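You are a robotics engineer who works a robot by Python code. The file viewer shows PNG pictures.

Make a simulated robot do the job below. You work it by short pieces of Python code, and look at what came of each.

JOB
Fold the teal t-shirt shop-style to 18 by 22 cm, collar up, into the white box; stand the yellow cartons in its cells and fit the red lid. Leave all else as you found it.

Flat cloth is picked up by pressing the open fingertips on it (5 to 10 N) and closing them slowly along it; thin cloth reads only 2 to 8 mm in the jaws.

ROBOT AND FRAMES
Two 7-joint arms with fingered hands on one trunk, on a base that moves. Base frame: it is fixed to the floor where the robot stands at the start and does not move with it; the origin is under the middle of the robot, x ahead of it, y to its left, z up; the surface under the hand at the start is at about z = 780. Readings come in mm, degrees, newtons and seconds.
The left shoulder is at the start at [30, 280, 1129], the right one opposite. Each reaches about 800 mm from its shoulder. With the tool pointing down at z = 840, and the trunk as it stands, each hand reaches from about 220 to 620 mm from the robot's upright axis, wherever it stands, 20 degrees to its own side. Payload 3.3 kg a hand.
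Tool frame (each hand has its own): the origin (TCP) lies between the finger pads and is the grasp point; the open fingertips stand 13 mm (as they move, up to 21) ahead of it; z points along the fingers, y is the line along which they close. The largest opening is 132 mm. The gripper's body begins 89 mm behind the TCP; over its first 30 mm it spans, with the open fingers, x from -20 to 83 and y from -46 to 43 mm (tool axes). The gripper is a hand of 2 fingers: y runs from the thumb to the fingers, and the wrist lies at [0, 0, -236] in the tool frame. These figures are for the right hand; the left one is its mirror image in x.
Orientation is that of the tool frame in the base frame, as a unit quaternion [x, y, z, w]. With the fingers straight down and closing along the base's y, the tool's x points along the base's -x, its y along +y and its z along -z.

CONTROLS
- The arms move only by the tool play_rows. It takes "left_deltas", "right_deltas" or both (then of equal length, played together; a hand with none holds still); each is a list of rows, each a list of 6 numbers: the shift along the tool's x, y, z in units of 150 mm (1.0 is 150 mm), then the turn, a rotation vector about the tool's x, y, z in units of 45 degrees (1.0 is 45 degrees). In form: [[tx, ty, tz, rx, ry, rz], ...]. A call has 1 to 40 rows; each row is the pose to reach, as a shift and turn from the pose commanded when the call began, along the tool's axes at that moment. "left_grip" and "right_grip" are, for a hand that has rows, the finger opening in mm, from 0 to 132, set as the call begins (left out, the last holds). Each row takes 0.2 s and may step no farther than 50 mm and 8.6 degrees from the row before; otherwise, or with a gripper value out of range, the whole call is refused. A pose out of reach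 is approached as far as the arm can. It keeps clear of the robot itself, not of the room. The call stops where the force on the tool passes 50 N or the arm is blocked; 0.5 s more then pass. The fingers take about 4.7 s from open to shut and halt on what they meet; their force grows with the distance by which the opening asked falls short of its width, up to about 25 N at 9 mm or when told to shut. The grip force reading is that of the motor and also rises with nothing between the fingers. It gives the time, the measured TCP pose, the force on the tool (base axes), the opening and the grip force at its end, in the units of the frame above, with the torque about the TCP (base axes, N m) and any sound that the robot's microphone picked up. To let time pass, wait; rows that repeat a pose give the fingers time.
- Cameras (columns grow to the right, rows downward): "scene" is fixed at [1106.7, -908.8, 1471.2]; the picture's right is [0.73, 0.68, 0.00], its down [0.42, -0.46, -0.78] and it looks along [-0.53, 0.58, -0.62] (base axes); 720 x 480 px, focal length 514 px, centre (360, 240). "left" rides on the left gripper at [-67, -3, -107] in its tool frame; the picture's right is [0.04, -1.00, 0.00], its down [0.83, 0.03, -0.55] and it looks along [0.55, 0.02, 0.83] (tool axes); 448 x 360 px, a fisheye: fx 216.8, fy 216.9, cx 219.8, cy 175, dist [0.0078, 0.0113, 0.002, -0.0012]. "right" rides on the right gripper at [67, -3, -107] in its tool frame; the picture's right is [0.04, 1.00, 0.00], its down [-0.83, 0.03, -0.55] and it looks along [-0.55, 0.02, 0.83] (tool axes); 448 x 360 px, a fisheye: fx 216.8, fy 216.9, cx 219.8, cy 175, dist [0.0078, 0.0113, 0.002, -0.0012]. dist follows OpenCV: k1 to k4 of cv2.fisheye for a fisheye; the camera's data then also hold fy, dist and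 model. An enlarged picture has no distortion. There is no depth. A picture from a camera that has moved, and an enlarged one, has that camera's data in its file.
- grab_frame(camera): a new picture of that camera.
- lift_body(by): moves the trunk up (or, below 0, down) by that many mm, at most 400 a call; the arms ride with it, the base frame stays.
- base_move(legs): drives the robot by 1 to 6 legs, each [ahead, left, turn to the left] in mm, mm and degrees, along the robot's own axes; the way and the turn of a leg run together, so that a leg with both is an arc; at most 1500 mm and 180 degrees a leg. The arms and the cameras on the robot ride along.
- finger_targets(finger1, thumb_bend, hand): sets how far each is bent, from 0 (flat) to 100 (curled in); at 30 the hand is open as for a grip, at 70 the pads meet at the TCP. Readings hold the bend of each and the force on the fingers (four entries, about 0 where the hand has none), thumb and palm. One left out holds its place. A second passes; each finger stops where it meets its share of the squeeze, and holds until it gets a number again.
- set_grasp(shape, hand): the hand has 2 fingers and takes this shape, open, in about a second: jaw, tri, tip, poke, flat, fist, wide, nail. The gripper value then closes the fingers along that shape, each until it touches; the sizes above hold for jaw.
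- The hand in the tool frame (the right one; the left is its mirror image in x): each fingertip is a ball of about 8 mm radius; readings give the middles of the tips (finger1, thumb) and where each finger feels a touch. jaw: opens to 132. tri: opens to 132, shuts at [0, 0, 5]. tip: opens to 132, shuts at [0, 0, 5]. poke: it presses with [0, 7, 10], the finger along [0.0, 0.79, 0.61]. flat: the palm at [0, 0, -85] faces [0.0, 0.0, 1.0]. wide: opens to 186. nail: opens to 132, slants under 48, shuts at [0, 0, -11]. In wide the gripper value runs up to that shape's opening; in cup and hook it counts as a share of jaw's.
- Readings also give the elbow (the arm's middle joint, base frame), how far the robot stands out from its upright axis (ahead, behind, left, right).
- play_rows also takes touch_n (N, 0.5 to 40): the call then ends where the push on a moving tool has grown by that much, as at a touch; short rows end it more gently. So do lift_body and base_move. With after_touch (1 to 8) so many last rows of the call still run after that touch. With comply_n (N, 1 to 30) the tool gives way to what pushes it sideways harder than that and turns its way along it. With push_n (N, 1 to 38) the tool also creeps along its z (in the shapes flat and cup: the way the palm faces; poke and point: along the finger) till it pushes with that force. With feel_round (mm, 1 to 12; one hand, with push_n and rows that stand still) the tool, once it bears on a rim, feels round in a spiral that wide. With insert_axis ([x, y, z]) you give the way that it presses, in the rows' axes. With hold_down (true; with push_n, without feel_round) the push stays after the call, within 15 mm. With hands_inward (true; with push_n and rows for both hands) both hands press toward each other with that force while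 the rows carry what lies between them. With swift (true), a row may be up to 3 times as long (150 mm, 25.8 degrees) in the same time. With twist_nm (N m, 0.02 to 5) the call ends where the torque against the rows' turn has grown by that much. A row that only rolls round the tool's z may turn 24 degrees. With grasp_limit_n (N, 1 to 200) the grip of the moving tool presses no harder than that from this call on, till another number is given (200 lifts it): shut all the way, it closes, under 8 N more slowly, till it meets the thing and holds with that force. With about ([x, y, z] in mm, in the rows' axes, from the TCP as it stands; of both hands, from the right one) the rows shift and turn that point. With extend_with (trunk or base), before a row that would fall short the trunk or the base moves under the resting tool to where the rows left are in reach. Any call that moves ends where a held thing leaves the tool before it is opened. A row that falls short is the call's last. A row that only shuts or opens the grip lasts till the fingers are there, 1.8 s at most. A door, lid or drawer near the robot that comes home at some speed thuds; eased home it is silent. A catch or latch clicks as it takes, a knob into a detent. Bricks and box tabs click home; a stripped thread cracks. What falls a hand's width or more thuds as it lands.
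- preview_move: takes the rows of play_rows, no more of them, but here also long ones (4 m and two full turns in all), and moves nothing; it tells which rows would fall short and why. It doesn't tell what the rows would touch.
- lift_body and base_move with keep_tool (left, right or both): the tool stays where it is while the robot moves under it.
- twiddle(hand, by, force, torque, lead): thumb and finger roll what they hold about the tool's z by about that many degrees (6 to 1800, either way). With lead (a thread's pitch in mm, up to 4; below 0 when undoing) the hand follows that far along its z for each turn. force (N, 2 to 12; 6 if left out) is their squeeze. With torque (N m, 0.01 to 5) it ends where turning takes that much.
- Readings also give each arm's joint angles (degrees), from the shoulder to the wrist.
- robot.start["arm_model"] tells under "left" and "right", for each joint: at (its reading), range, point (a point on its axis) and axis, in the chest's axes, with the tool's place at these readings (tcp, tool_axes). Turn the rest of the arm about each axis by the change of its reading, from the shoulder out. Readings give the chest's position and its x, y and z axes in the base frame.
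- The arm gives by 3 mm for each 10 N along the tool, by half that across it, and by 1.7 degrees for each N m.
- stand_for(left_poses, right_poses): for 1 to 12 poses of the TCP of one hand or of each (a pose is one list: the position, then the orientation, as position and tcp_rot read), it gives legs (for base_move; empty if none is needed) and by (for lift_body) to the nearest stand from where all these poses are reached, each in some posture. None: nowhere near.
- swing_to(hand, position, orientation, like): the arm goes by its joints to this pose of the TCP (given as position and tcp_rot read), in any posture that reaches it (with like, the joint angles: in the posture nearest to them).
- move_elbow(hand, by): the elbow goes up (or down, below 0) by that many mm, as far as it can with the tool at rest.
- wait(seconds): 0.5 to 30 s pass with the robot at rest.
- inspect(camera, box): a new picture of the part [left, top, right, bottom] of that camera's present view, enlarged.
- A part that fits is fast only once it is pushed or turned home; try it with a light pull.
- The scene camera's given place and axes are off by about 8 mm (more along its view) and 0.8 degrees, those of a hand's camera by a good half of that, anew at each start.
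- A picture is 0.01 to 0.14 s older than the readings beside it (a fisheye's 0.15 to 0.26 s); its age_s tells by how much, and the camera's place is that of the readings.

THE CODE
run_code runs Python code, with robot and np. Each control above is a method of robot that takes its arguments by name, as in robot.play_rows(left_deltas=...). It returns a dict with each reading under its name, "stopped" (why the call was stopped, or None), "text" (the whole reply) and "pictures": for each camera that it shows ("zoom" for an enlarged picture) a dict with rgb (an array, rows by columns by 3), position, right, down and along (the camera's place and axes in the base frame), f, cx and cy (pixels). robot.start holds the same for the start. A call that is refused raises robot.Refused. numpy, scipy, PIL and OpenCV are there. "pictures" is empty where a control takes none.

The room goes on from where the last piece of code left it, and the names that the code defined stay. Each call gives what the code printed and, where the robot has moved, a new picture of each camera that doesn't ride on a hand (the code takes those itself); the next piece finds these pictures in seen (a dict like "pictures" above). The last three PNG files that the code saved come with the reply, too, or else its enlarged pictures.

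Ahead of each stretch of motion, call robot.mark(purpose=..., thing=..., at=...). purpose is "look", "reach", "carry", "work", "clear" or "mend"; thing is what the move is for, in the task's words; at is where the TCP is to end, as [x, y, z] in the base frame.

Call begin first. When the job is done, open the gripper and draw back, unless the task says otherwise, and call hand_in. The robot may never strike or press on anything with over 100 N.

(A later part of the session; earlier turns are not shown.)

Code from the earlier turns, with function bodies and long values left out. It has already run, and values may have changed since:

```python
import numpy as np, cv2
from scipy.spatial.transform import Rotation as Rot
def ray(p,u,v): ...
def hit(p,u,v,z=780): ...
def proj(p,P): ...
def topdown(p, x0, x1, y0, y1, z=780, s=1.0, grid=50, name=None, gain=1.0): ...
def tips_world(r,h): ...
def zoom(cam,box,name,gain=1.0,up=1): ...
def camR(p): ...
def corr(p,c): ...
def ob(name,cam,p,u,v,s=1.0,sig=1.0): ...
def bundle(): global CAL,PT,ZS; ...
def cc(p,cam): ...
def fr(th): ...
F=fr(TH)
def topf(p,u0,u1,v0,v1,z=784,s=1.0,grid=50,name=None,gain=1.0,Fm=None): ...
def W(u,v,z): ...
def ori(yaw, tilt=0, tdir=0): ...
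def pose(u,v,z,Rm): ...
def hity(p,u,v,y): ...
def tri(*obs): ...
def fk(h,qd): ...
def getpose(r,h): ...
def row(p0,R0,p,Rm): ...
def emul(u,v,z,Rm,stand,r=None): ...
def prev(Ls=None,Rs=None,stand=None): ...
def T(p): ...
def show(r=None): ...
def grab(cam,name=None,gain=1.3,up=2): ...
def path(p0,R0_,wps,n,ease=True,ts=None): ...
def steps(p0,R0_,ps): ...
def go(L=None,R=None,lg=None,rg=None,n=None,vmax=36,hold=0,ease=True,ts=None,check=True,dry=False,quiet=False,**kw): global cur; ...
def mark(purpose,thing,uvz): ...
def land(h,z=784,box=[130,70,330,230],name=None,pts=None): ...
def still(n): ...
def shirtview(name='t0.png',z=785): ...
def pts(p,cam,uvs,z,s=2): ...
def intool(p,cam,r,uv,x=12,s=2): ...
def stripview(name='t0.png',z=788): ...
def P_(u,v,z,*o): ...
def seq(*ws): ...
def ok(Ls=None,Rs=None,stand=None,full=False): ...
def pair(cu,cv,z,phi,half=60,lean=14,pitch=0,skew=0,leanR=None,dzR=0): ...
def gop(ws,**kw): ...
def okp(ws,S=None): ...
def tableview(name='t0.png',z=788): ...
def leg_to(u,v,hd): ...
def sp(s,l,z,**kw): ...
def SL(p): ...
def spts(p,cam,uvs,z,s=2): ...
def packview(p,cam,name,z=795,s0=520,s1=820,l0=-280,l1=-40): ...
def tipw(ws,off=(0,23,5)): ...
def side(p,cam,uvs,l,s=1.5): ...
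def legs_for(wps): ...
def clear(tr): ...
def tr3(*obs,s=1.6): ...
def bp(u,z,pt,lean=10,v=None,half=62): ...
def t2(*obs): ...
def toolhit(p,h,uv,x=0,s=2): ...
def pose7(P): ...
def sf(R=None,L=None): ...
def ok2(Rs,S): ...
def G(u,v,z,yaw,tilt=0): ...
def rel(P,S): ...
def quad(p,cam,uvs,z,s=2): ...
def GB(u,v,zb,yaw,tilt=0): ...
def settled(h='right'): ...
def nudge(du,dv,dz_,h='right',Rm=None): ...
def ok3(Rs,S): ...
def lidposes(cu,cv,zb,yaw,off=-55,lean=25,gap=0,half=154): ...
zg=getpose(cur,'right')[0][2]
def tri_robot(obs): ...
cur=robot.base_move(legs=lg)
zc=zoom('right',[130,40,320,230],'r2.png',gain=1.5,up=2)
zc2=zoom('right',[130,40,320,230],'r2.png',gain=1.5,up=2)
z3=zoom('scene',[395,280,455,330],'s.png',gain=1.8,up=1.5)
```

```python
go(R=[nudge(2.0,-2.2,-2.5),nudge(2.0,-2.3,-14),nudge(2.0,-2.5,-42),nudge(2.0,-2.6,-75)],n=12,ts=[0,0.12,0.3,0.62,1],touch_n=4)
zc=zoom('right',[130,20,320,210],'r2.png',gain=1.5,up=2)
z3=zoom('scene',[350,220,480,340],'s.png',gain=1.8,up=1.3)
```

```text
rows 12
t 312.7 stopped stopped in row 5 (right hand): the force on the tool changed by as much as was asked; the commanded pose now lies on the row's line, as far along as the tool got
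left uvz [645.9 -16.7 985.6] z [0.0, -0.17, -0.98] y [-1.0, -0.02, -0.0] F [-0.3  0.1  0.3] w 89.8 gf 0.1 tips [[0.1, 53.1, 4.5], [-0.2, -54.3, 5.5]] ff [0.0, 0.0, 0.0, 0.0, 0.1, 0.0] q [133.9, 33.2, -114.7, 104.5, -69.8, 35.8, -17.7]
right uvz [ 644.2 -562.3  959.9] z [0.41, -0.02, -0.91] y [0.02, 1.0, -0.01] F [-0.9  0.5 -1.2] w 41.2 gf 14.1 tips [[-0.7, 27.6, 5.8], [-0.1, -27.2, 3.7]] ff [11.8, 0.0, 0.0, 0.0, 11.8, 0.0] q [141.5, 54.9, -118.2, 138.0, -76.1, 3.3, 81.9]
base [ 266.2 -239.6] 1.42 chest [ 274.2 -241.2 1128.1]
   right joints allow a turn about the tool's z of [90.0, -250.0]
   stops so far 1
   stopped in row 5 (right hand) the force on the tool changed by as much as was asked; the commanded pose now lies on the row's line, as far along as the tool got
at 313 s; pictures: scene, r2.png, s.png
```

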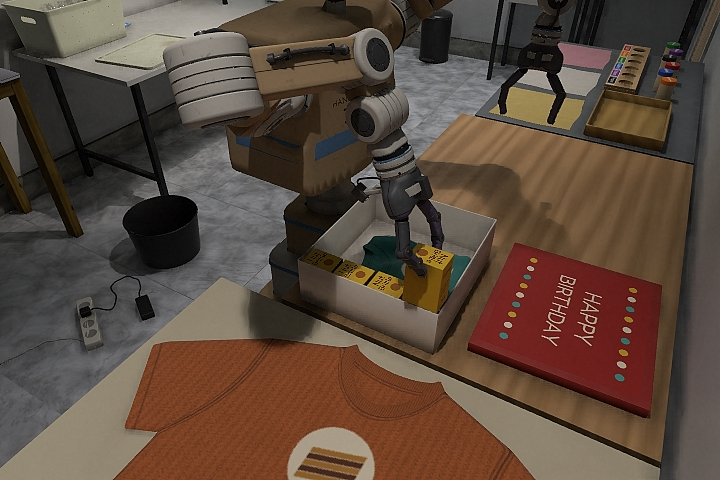

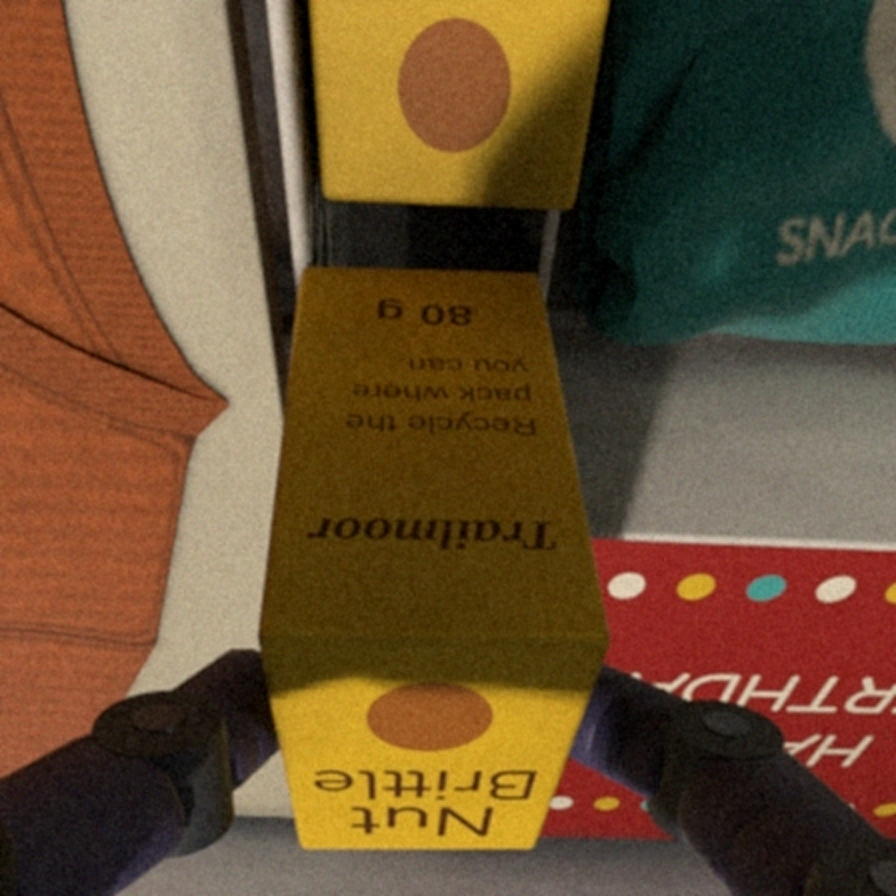

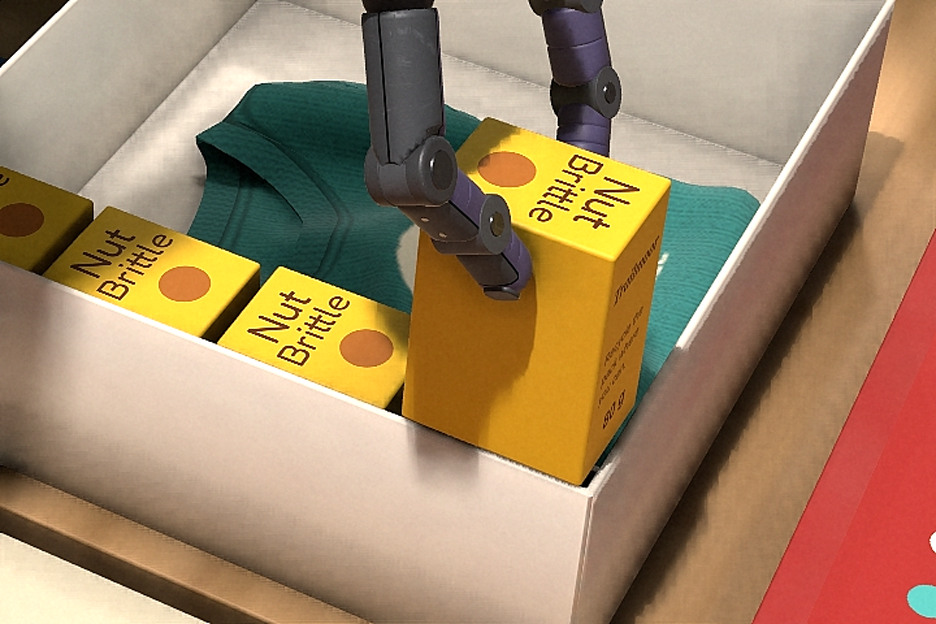

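```python
zc=zoom('right',[130,40,320,230],'r2.png',gain=2.2,up=2)
z3=zoom('scene',[395,280,455,330],'s.png',gain=1.8,up=1.5)
dz=getpose(cur,'right')[0][2]-zg
print('carton bottom'); pts(zc,'right',[(299,143),(550,153)],781+dz,2)
```

```text
carton bottom
(299, 143) [ 615.9 -585.8  877.2]
(550, 153) [ 616.1 -541.6  877.2]
at 313 s; pictures: r2.png, s.png
```

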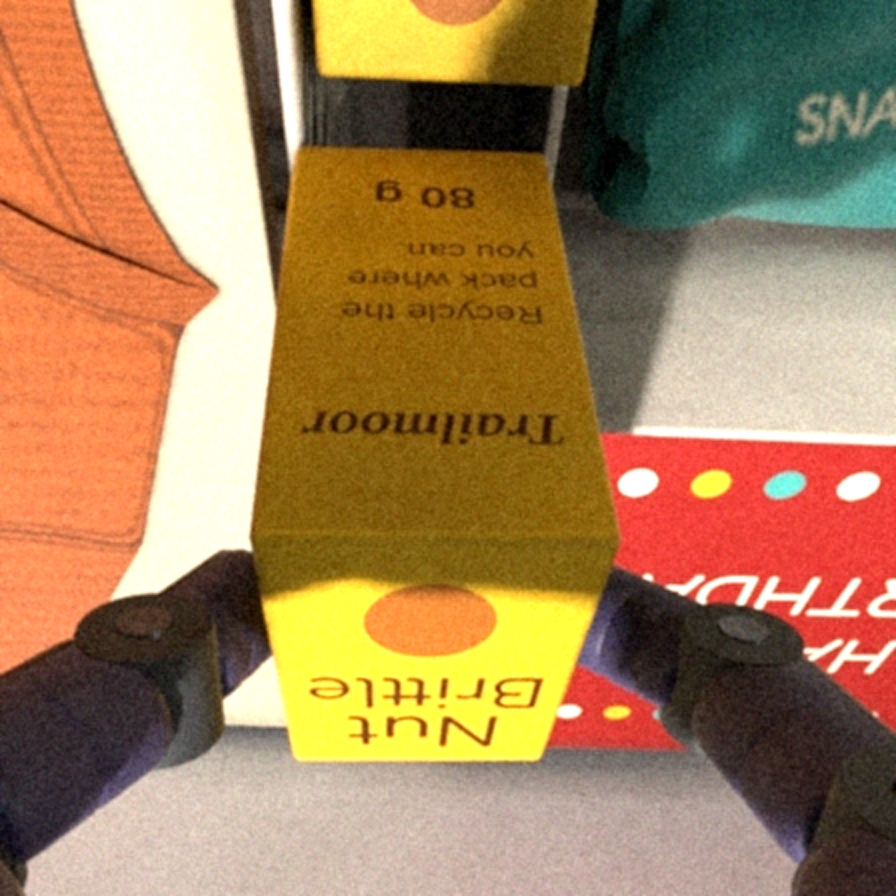

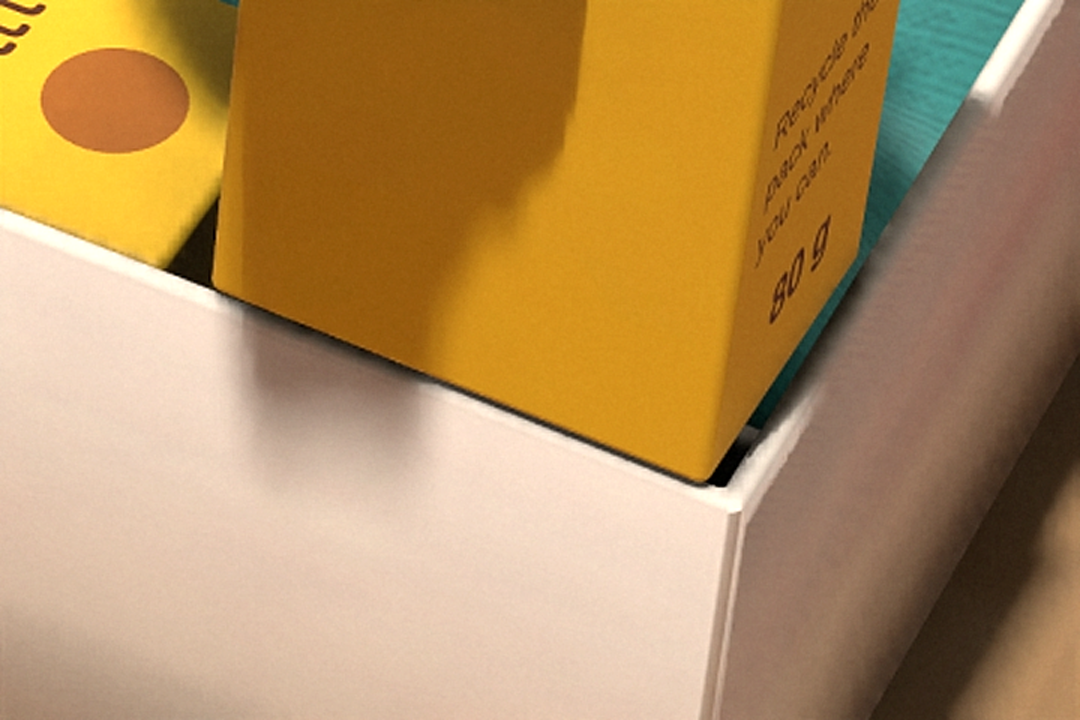

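```python
print('side rim'); pts(zc,'right',[(288,140),(304,140)],877,2); print('divider'); pts(zc,'right',[(551,110),(565,110)],834,2)
quad(zc,'right',[(252,534),(619,541),(542,763),(294,760)],869.5+dz,2)
go(R=[nudge(0.5,3.0,1.2)],n=2,quiet=True)
go(R=[nudge(0,0,-12),nudge(0,-0.8,-40),nudge(0,-1.0,-70)],n=10,ts=[0,0.22,0.6,1],touch_n=4)
zc=zoom('right',[130,20,320,210],'r2.png',gain=1.5,up=2)
z3=zoom('scene',[350,220,480,340],'s.png',gain=1.8,up=1.3)
```

```text
side rim
(288, 140) [ 615.5 -587.7  877. ]
(304, 140) [ 615.5 -584.9  877. ]
divider
(551, 110) [ 628.6 -537.   834. ]
(565, 110) [ 628.5 -534.   834. ]
centre [ 648.1 -560.8] e1 44.7 92.1 e2 63.1 -0.9
rows 10
t 314.7 stopped stopped in row 3 (right hand): the force on the tool changed by as much as was asked; the commanded pose now lies on the row's line, as far along as the tool got
left uvz [645.8 -16.6 985.7] z [0.0, -0.17, -0.98] y [-1.0, -0.02, -0.0] F [-0.3 -0.   0.1] w 89.8 gf 0.1 tips [[0.1, 53.1, 4.5], [-0.2, -54.3, 5.5]] ff [0.0, 0.0, 0.0, 0.1, 0.1, 0.0] q [133.9, 33.2, -114.7, 104.5, -69.8, 35.8, -17.7]
right uvz [ 644.3 -559.7  958.7] z [0.41, -0.02, -0.91] y [0.02, 1.0, -0.01] F [-0.8  0.7 -1.3] w 41.1 gf 14.5 tips [[-0.7, 27.6, 5.8], [-0.1, -27.2, 3.7]] ff [11.9, 0.1, 0.0, 0.1, 11.9, 0.0] q [143.0, 53.7, -120.8, 138.1, -74.2, 3.0, 82.6]
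base [ 266.2 -239.6] 1.42 chest [ 274.1 -241.  1128. ]
   right joints allow a turn about the tool's z of [90.0, -250.0]
   stops so far 1
   stopped in row 3 (right hand) the force on the tool changed by as much as was asked; the commanded pose now lies on the row's line, as far along as the tool got
at 315 s; pictures: scene, r2.png, s.png
```

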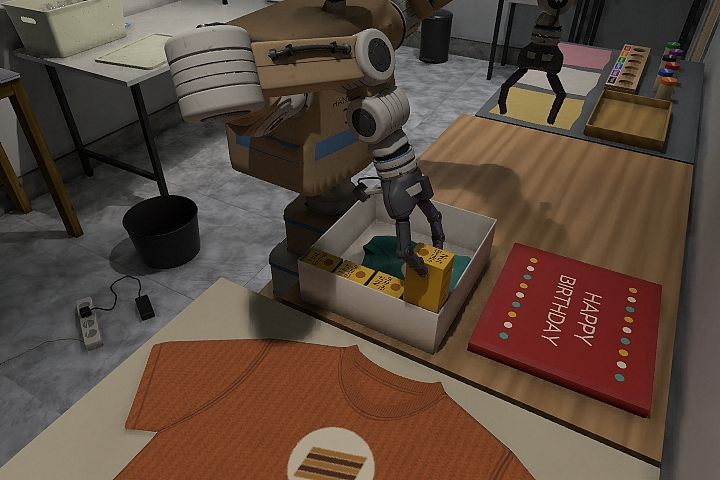

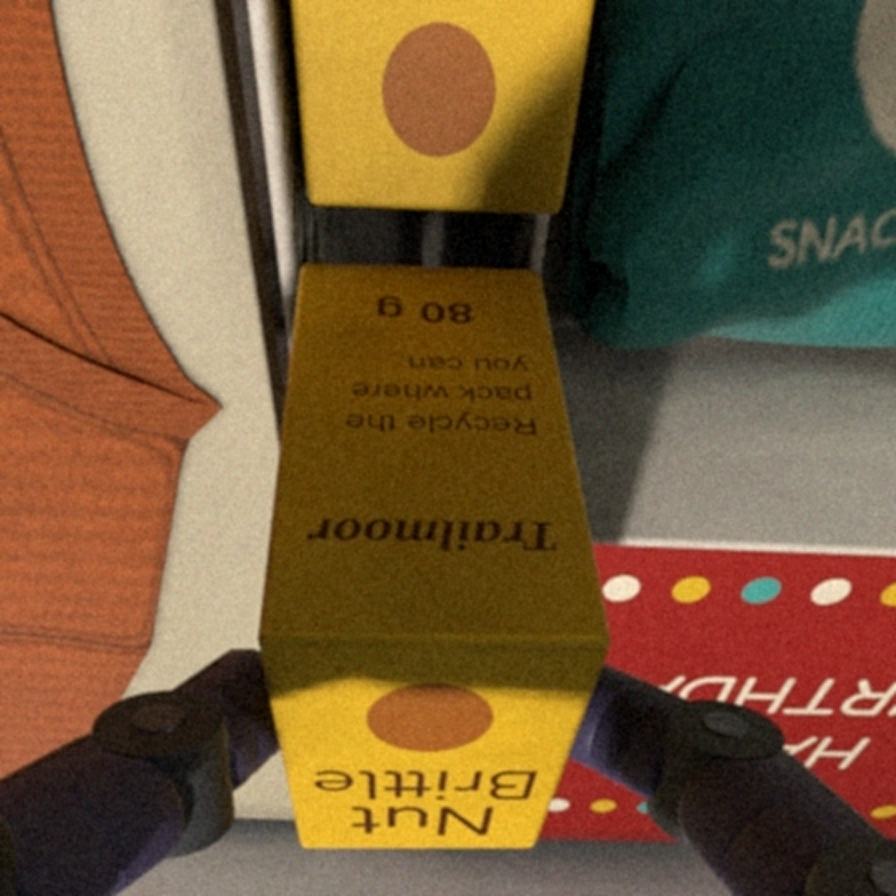

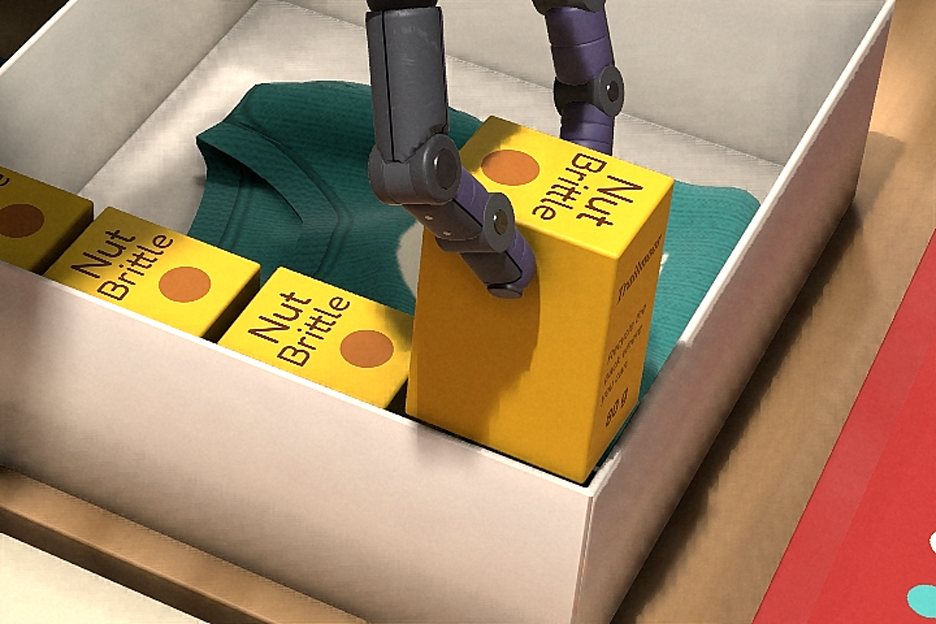

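```python
zc=zoom('right',[180,50,270,110],'r2.png',gain=2.4,up=2)
z3=zoom('scene',[395,280,455,330],'s.png',gain=1.8,up=1.5)
print(cur['right_contact_force'],cur['right_ft_torque'])
```

```text
[-0.9, 0.5, -1.3] [-0.07, -0.18, -0.06]
at 315 s; pictures: r2.png, s.png
```

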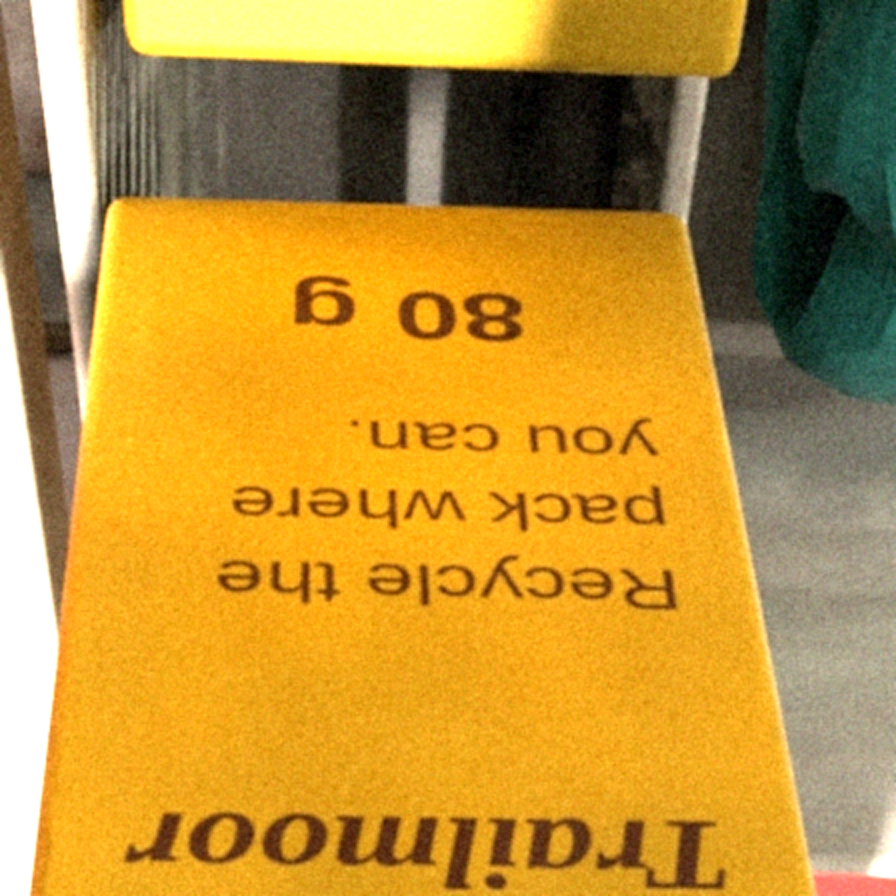

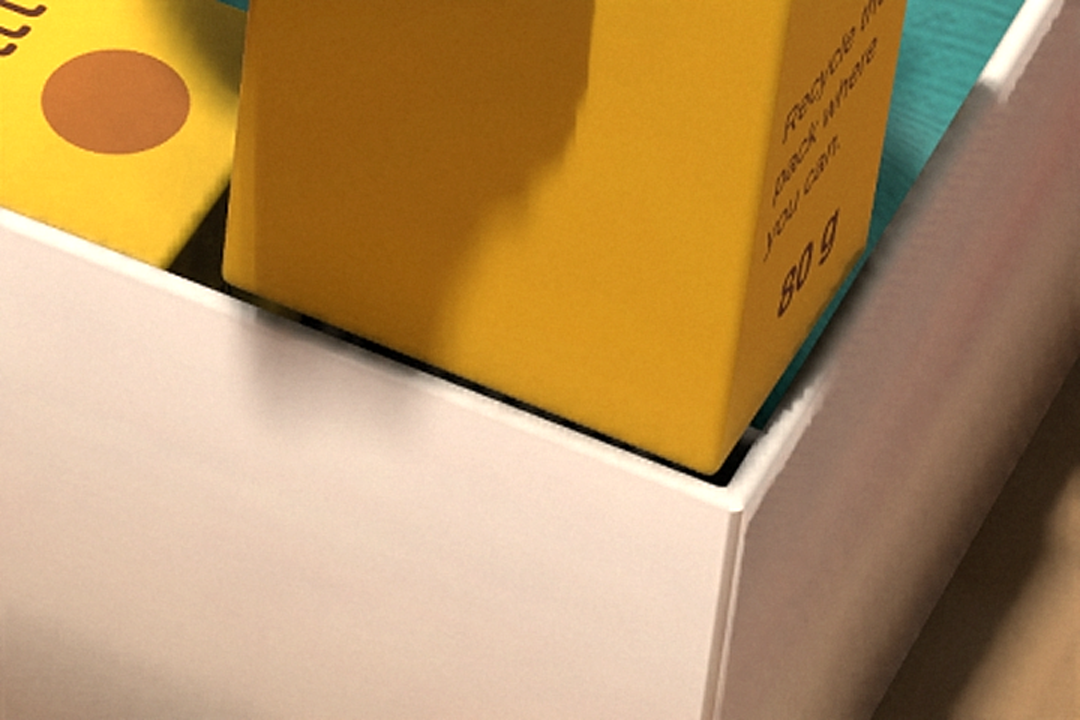

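```python
P,Rm=getpose(cur,'right')
Rn=Rot.from_rotvec(F[:,0]*np.radians(1.5)).as_matrix()@Rm
go(R=[nudge(-0.3,-1.0,0,Rm=Rn),nudge(-0.3,-1.0,-8,Rm=Rn),nudge(-0.2,-1.4,-30,Rm=Rn)],n=7,ts=[0,0.22,0.5,1],touch_n=5)
zc=zoom('right',[130,20,320,210],'r2.png',gain=1.8,up=2)
z3=zoom('scene',[380,250,470,330],'s.png',gain=1.8,up=1.3)
```

```text
rows 7
t 316.7 stopped None
left uvz [645.9 -16.6 985.7] z [0.0, -0.17, -0.98] y [-1.0, -0.02, -0.0] F [-0.4 -0.   0.3] w 89.8 gf 0.0 tips [[0.1, 53.1, 4.5], [-0.2, -54.3, 5.5]] ff [0.1, 0.1, 0.1, 0.0, 0.0, 0.0] q [133.9, 33.2, -114.7, 104.6, -69.8, 35.8, -17.7]
right uvz [ 644.3 -561.4  928.4] z [0.41, 0.01, -0.91] y [0.02, 1.0, 0.02] F [-1.   0.6 -0.9] w 41.1 gf 14.0 tips [[-0.7, 27.6, 5.8], [-0.1, -27.2, 3.7]] ff [11.9, 0.0, 0.0, 0.1, 12.0, 0.0] q [137.7, 56.5, -122.3, 139.0, -71.8, -3.7, 81.2]
base [ 266.2 -239.6] 1.42 chest [ 274.1 -241.1 1128. ]
   right joints allow a turn about the tool's z of [90.0, -250.0]
   stops so far 1
at 317 s; pictures: scene, r2.png, s.png
```

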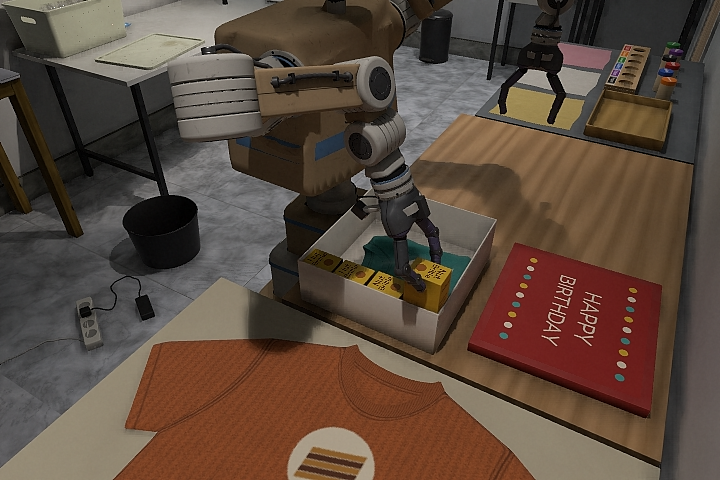

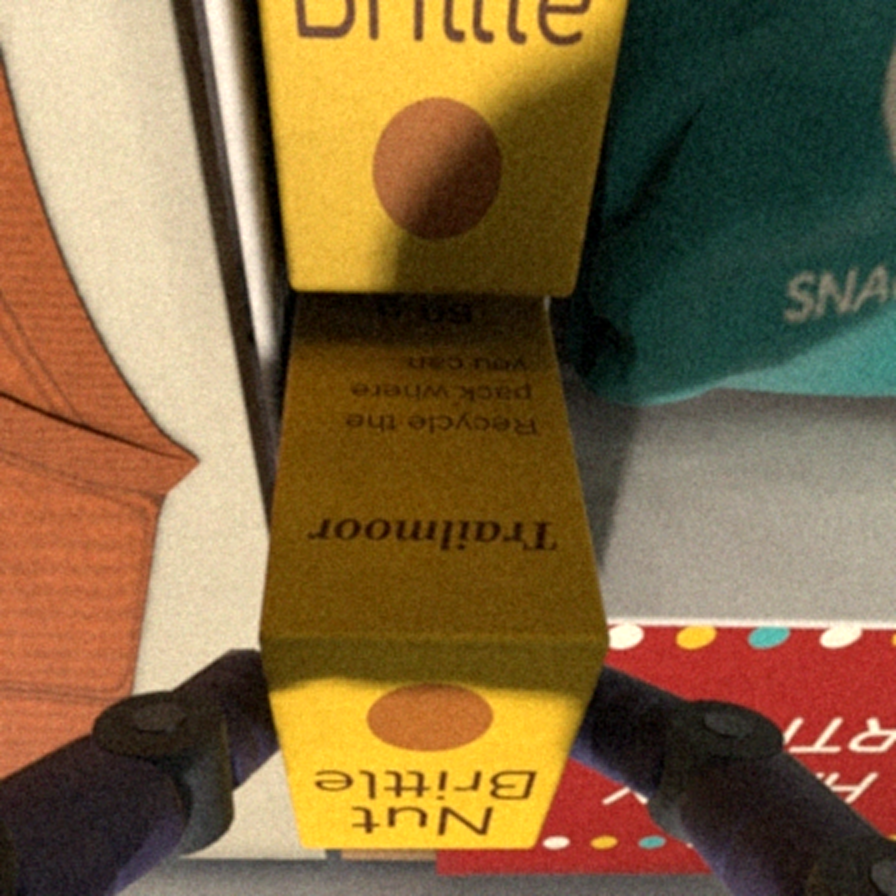

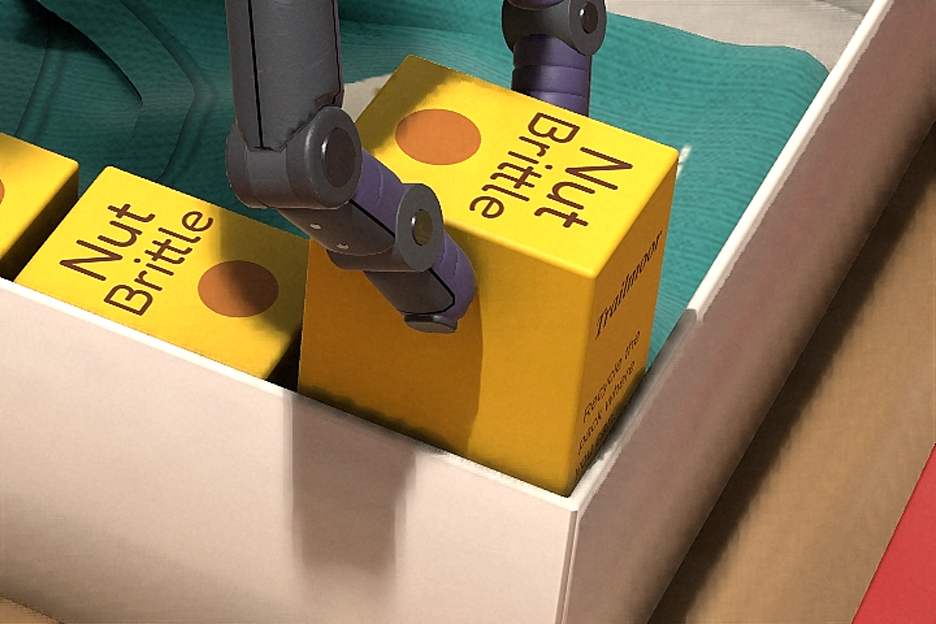

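```python
go(R=[nudge(-0.5,-0.2,-37.5)],n=6,touch_n=5)
zc=zoom('right',[130,20,320,210],'r2.png',gain=1.8,up=2)
z3=zoom('scene',[380,250,470,330],'s.png',gain=1.8,up=1.3)
```

```text
rows 6
t 318.6 stopped None
left uvz [645.9 -16.6 985.7] z [0.0, -0.17, -0.98] y [-1.0, -0.02, -0.0] F [-0.4  0.1  0.2] w 89.8 gf 0.0 tips [[0.1, 53.1, 4.5], [-0.2, -54.3, 5.5]] ff [0.1, 0.0, 0.1, 0.0, 0.0, 0.0] q [133.9, 33.2, -114.7, 104.6, -69.8, 35.8, -17.7]
right uvz [ 644.1 -561.4  891.2] z [0.41, 0.01, -0.91] y [0.01, 1.0, 0.02] F [-0.8  0.3 -0.9] w 40.9 gf 13.9 tips [[-0.7, 27.6, 5.8], [-0.1, -27.2, 3.7]] ff [12.3, 0.1, 0.0, 0.1, 12.3, 0.0] q [130.4, 56.6, -124.2, 139.0, -69.0, -12.1, 80.4]
base [ 266.2 -239.6] 1.42 chest [ 274.2 -241.  1128. ]
   right joints allow a turn about the tool's z of [90.0, -250.0]
   stops so far 1
at 319 s; pictures: scene, r2.png, s.png
```

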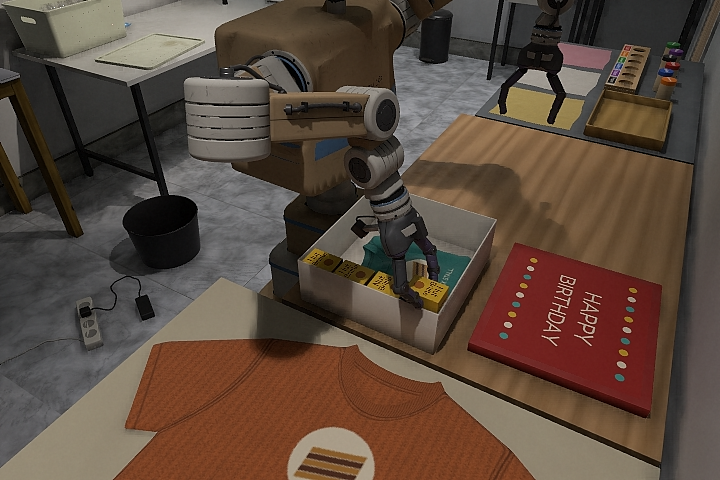

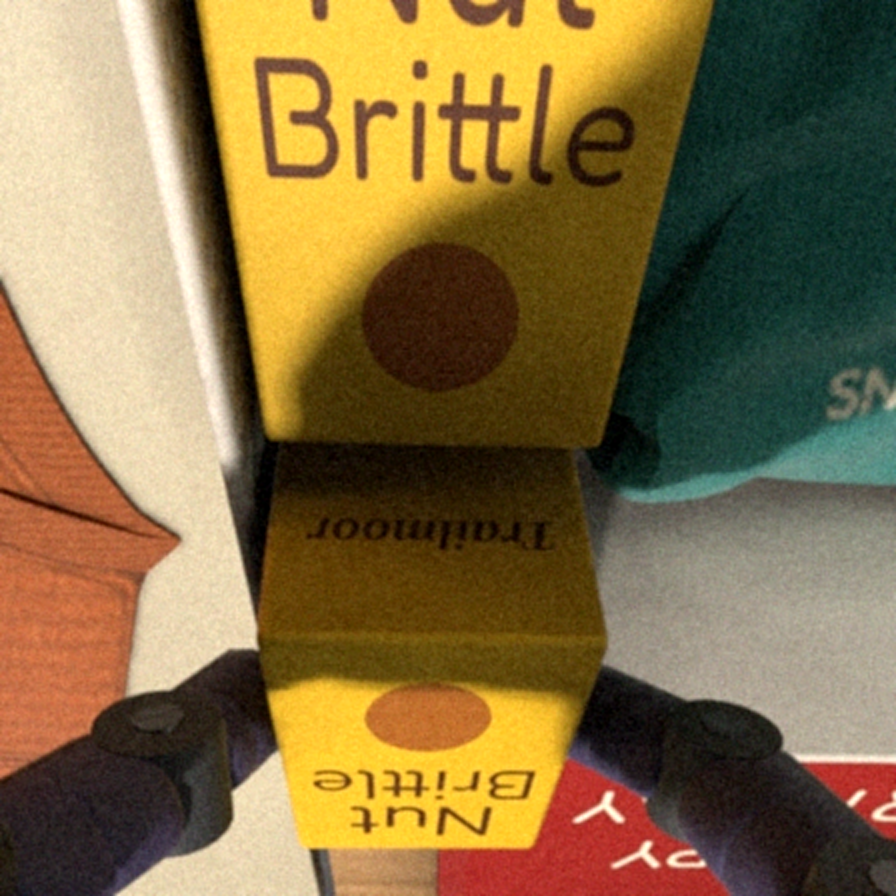

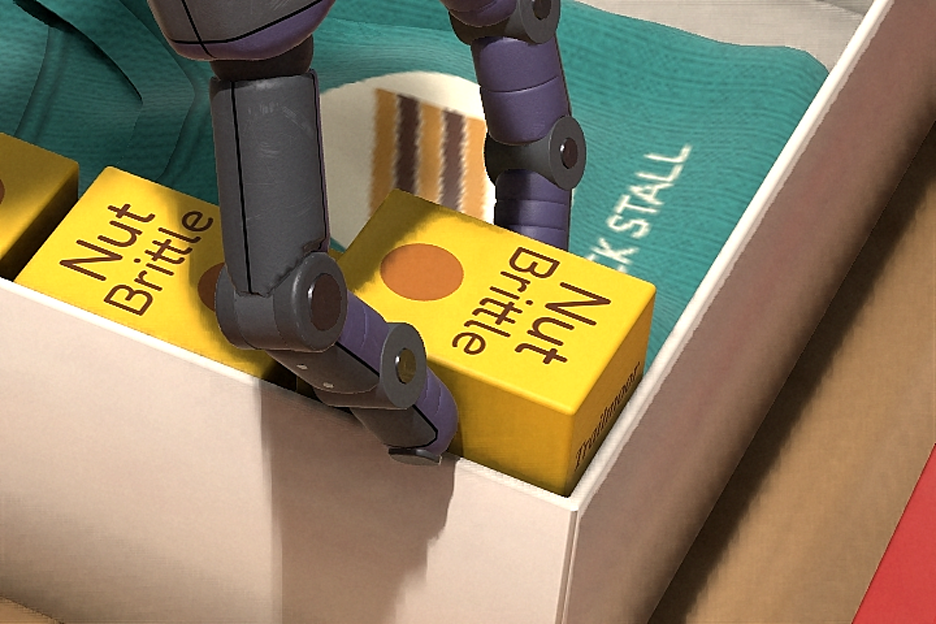

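```python
mark('clear','yellow carton',(660,-565,925))
cur=robot.play_rows(right_deltas=still(1),right_grip=58); print([l for l in cur['text'].split('\n') if 'sound' in l])
zc=zoom('right',[130,20,320,210],'r.png',gain=1.8,up=2)
LID=(865.6,-392.7,2.0)
h1=lidposes(LID[0]-25,LID[1],905,2,-58,27,16); h2=lidposes(LID[0]-3,LID[1],835,2,-58,28,13)
Lw=[P_(720,-130,950,91,20,-88),h1[0],h2[0]]
Rw=[P_(690,-566,925,35,22,40),h1[1],h2[1]]
print(np.round(h1[0][:3]),np.round(h1[1][:3]),np.round(h2[0][:3]),np.round(h2[1][:3]))
ps=go(L=Lw,R=Rw,ts=[0,0.33,0.75,1],dry=True)
for p,Rm in ps['right']:
    print(T(p).round(),[T(p+Rm@np.array(o)).round() for o in ((0,68,13),(0,-68,13),(0,83,-40))])
```

```text
[]
[ 776. -215.  909.] [ 789. -575.  909.] [ 798. -217.  839.] [ 811. -572.  839.]
ok rows 29 [(np.float64(15.261147887184338), np.float64(1.0759847759666916)), (np.float64(12.76842725573337), np.float64(8.132612351398471))]
[ 646. -562.  894.] [array([ 650., -493.,  884.]), array([ 652., -629.,  881.]), array([ 628., -480.,  932.])]
[ 648. -562.  897.] [array([ 649., -493.,  887.]), array([ 656., -629.,  884.]), array([ 628., -480.,  936.])]
[ 650. -562.  901.] [array([ 649., -494.,  890.]), array([ 662., -629.,  888.]), array([ 627., -482.,  939.])]
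[ 654. -562.  905.] [array([ 649., -494.,  894.]), array([ 668., -629.,  892.]), array([ 627., -483.,  943.])]
[ 657. -563.  909.] [array([ 649., -495.,  898.]), array([ 675., -628.,  896.]), array([ 626., -485.,  948.])]
[ 662. -563.  913.] [array([ 649., -496.,  903.]), array([ 683., -628.,  900.]), array([ 626., -488.,  952.])]
[ 667. -564.  917.] [array([ 650., -497.,  907.]), array([ 693., -626.,  903.]), array([ 626., -491.,  956.])]
[ 672. -564.  920.] [array([ 650., -499.,  910.]), array([ 703., -625.,  906.]), array([ 627., -494.,  960.])]
[ 678. -565.  923.] [array([ 651., -502.,  913.]), array([ 713., -623.,  909.]), array([ 628., -499.,  963.])]
[ 685. -566.  925.] [array([ 653., -505.,  915.]), array([ 725., -620.,  910.]), array([ 629., -504.,  964.])]
[ 693. -566.  925.] [array([ 655., -509.,  915.]), array([ 737., -617.,  911.]), array([ 631., -510.,  965.])]
[ 702. -567.  925.] [array([ 658., -514.,  915.]), array([ 752., -613.,  910.]), array([ 635., -518.,  965.])]
[ 713. -568.  924.] [array([ 663., -521.,  914.]), array([ 768., -607.,  910.]), array([ 639., -529.,  964.])]
[ 725. -570.  923.] [array([ 669., -530.,  913.]), array([ 785., -600.,  909.]), array([ 646., -541.,  962.])]
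[ 737. -571.  922.] [array([ 676., -539.,  912.]), array([ 802., -592.,  908.]), array([ 655., -554.,  960.])]
[ 750. -572.  920.] [array([ 685., -549.,  909.]), array([ 817., -585.,  907.]), array([ 666., -567.,  958.])]
[ 762. -573.  918.] [array([ 695., -557.,  907.]), array([ 830., -578.,  905.]), array([ 678., -578.,  955.])]
[ 772. -574.  915.] [array([ 705., -564.,  904.]), array([ 840., -572.,  903.]), array([ 689., -587.,  952.])]
[ 781. -575.  913.] [array([ 713., -569.,  901.]), array([ 849., -568.,  901.]), array([ 698., -593.,  949.])]
[ 788. -575.  910.] [array([ 719., -571.,  899.]), array([ 855., -567.,  899.]), array([ 705., -596.,  946.])]
[ 792. -575.  906.] [array([ 724., -571.,  895.]), array([ 860., -567.,  895.]), array([ 710., -596.,  942.])]
[ 797. -575.  900.] [array([ 729., -571.,  888.]), array([ 864., -566.,  888.]), array([ 714., -596.,  935.])]
[ 800. -574.  891.] [array([ 732., -571.,  879.]), array([ 868., -566.,  879.]), array([ 718., -596.,  926.])]
[ 803. -574.  881.] [array([ 735., -570.,  870.]), array([ 871., -566.,  870.]), array([ 721., -596.,  917.])]
[ 806. -574.  871.] [array([ 738., -570.,  860.]), array([ 874., -565.,  860.]), array([ 724., -595.,  907.])]
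[ 808. -573.  862.] [array([ 740., -570.,  850.]), array([ 876., -565.,  851.]), array([ 725., -595.,  897.])]
[ 809. -573.  853.] [array([ 741., -569.,  842.]), array([ 877., -564.,  842.]), array([ 727., -594.,  889.])]
[ 810. -572.  846.] [array([ 742., -569.,  834.]), array([ 878., -564.,  834.]), array([ 728., -594.,  881.])]
[ 811. -572.  839.] [array([ 743., -568.,  828.]), array([ 879., -563.,  828.]), array([ 729., -594.,  875.])]
at 320 s; pictures: scene, r.png
```

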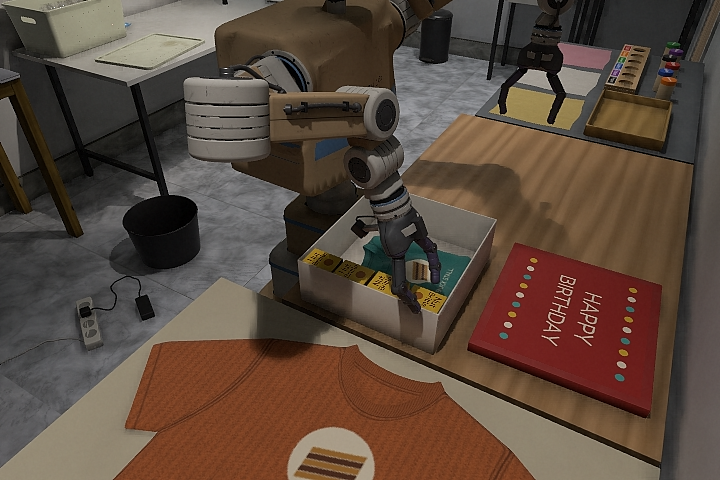

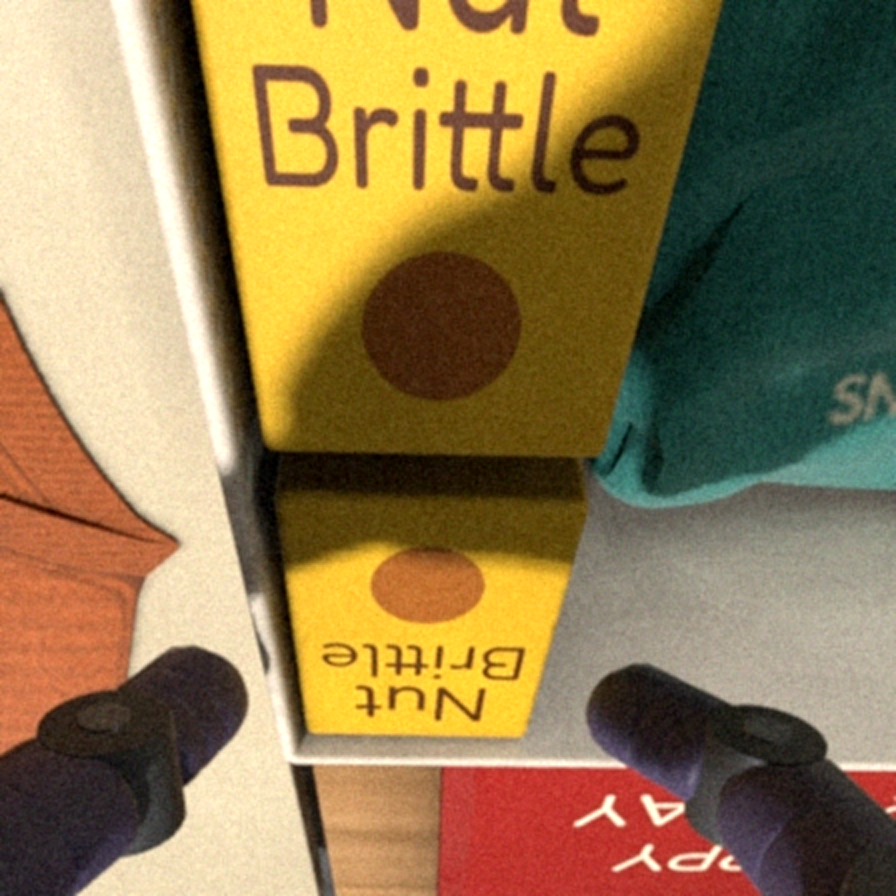

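```python
mark('reach','red lid',(808,-392.7,796))
Rw=[P_(680,-566,925,27,22,30),h1[1],h2[1]]
go(L=Lw,R=Rw,ts=[0,0.28,0.8,1],lg=120,rg=120,vmax=44,grasp_limit_n=200)
pl=grab('left','l.png',gain=1.5); pr=grab('right','r.png',gain=1.5)
z3=zoom('scene',[440,170,690,430],'s.png',gain=1.8,up=1.5)
```

```text
rows 27
t 326.1 stopped None
left uvz [ 799.3 -216.3  839.6] z [0.02, -0.46, -0.89] y [-1.0, -0.04, -0.0] F [-0.3 -0.1  0.4] w 119.1 gf 0.1 tips [[-0.6, 66.8, 5.6], [-0.2, -68.6, 5.7]] ff [0.0, 0.0, 0.1, 0.0, 0.0, 0.0] q [98.9, -5.7, -123.2, 38.3, -42.9, 45.3, -24.2]
right uvz [ 810.5 -573.1  839.1] z [-0.02, 0.47, -0.88] y [-1.0, -0.03, 0.0] F [-0.6  0.7  0. ] w 119.4 gf 0.1 tips [[0.2, 68.5, 4.9], [0.2, -69.1, 5.2]] ff [0.1, 0.0, 0.0, 0.1, 0.0, 0.1] q [98.8, 23.2, -144.7, 28.9, -40.2, 73.3, -54.8]
base [ 266.2 -239.6] 1.42 chest [ 276.1 -241.8 1127.4]
   left joints allow a turn about the tool's z of [180.0, -210.0]
   right joints allow a turn about the tool's z of [230.0, -120.0]
   stops so far 1
at 326 s; pictures: scene, l.png, r.png, s.png
```

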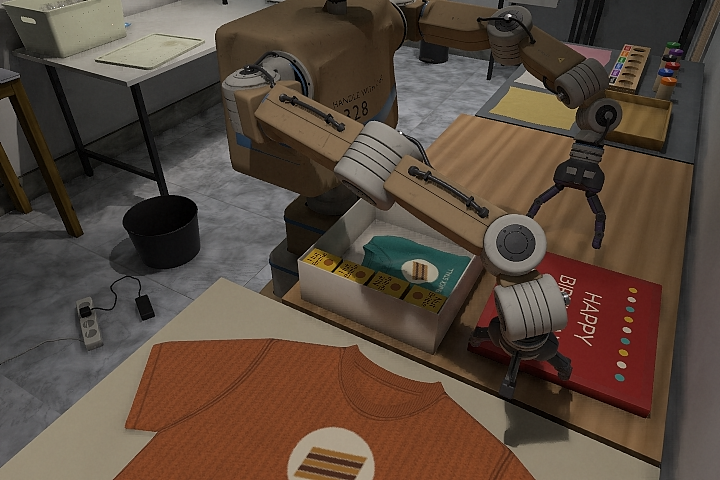

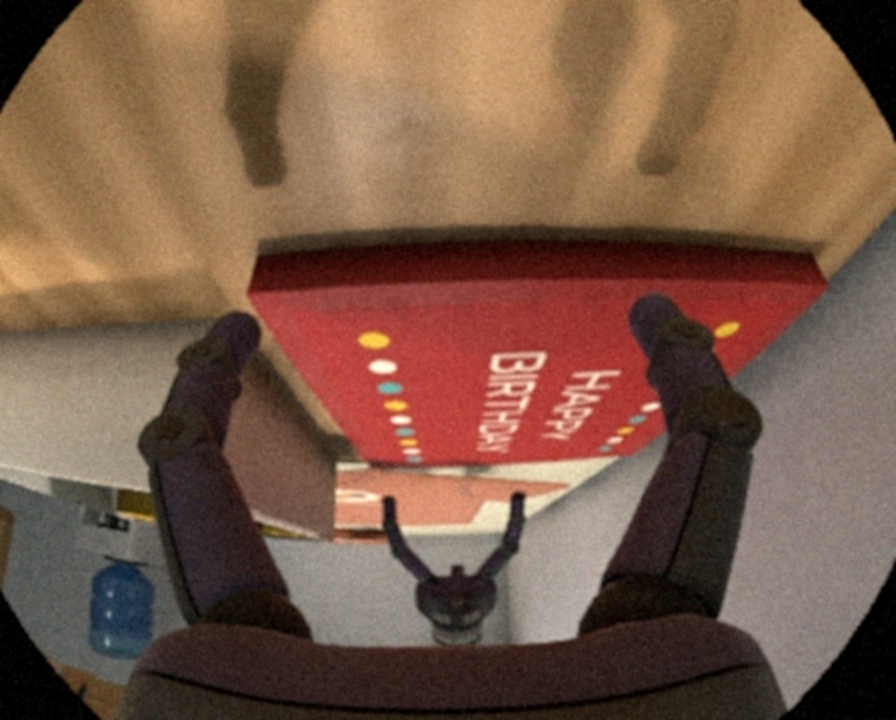

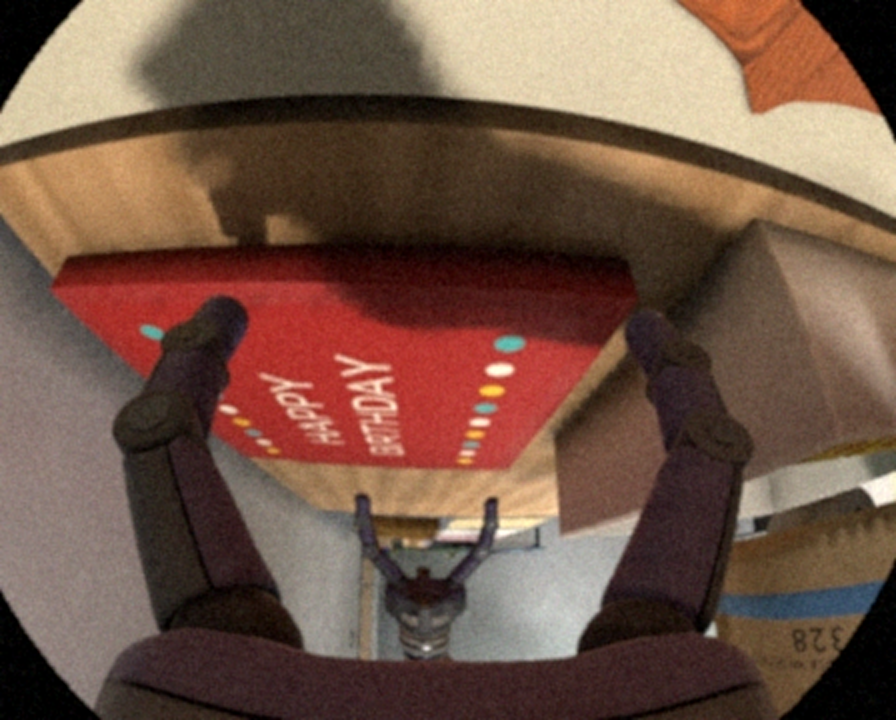

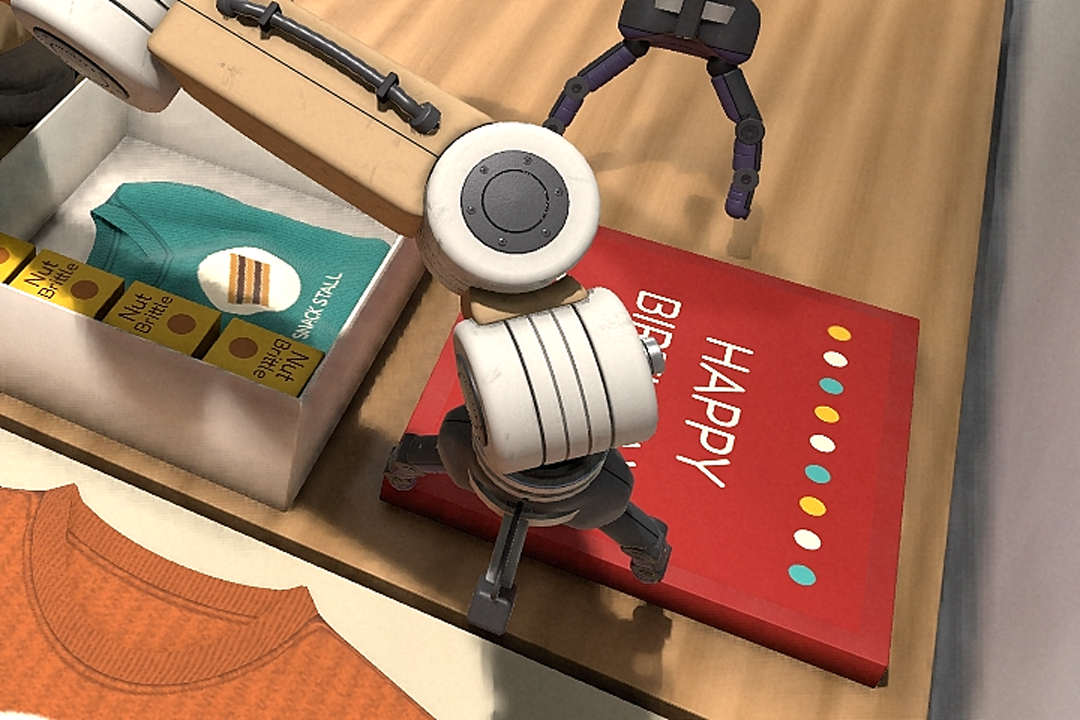

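```python
print('left bottom'); pts(pl,'left',[(259,255),(520,240),(810,254)],781)
print('left top'); pts(pl,'left',[(248,294),(520,281),(828,287)],802)
print('right bottom'); pts(pr,'right',[(628,258),(350,245),(70,257)],781)
print('right top'); pts(pr,'right',[(637,296),(350,283),(52,290)],802)
print('scene'); pts(z3,'scene',[(919,320),(888,668)],802,1.5); pts(z3,'scene',[(875,688),(381,499)],781,1.5)
print('box FL'); print(t2((pr,'right',562,536,2),(z3,'scene',401,233,1.5)))
print('box FR'); print(t2((pr,'right',812,412,2),(z3,'scene',299,402,1.5)))
print('box FR foot'); pts(pr,'right',[(760,220)],781); pts(z3,'scene',[(286,511)],781,1.5)
for h in ('left','right'): print([T(t).round(1) for t in tips_world(cur,h)])
```

```text
left bottom
(259, 255) [ 721.1 -242.2  781. ]
(520, 240) [ 835.2 -239.7  781. ]
(810, 254) [1002.9 -236.8  781. ]
left top
(248, 294) [ 720.5 -242.7  802. ]
(520, 281) [ 832.5 -241.   802. ]
(828, 287) [1005.6 -238.1  802. ]
right bottom
(628, 258) [ 726.7 -551.   781. ]
(350, 245) [ 847.1 -545.9  781. ]
(70, 257) [1005.9 -541.5  781. ]
right top
(637, 296) [ 727.8 -551.4  802. ]
(350, 283) [ 844.  -547.3  802. ]
(52, 290) [1007.5 -540.9  802. ]
scene
(919, 320) [ 998.  -237.4  802. ]
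(888, 668) [1007.5 -543.3  802. ]
(875, 688) [1007.6 -541.5  781. ]
(381, 499) [ 727.7 -548.7  781. ]
box FL
(array([ 698.9, -408.7,  881.4]), array([20.6, 20.6]))
box FR
(array([ 675.7, -575.9,  863.9]), array([0.9, 0.9]))
box FR foot
(760, 220) [ 675.1 -588.   781. ]
(286, 511) [ 680.4 -586.1  781. ]
[array([ 732.7, -220.8,  834.2]), array([ 868. , -216.3,  834.7])]
[array([ 742. , -573.2,  834.7]), array([ 879.5, -568.7,  834.4])]
at 326 s; pictures: none, as the robot has not moved
```

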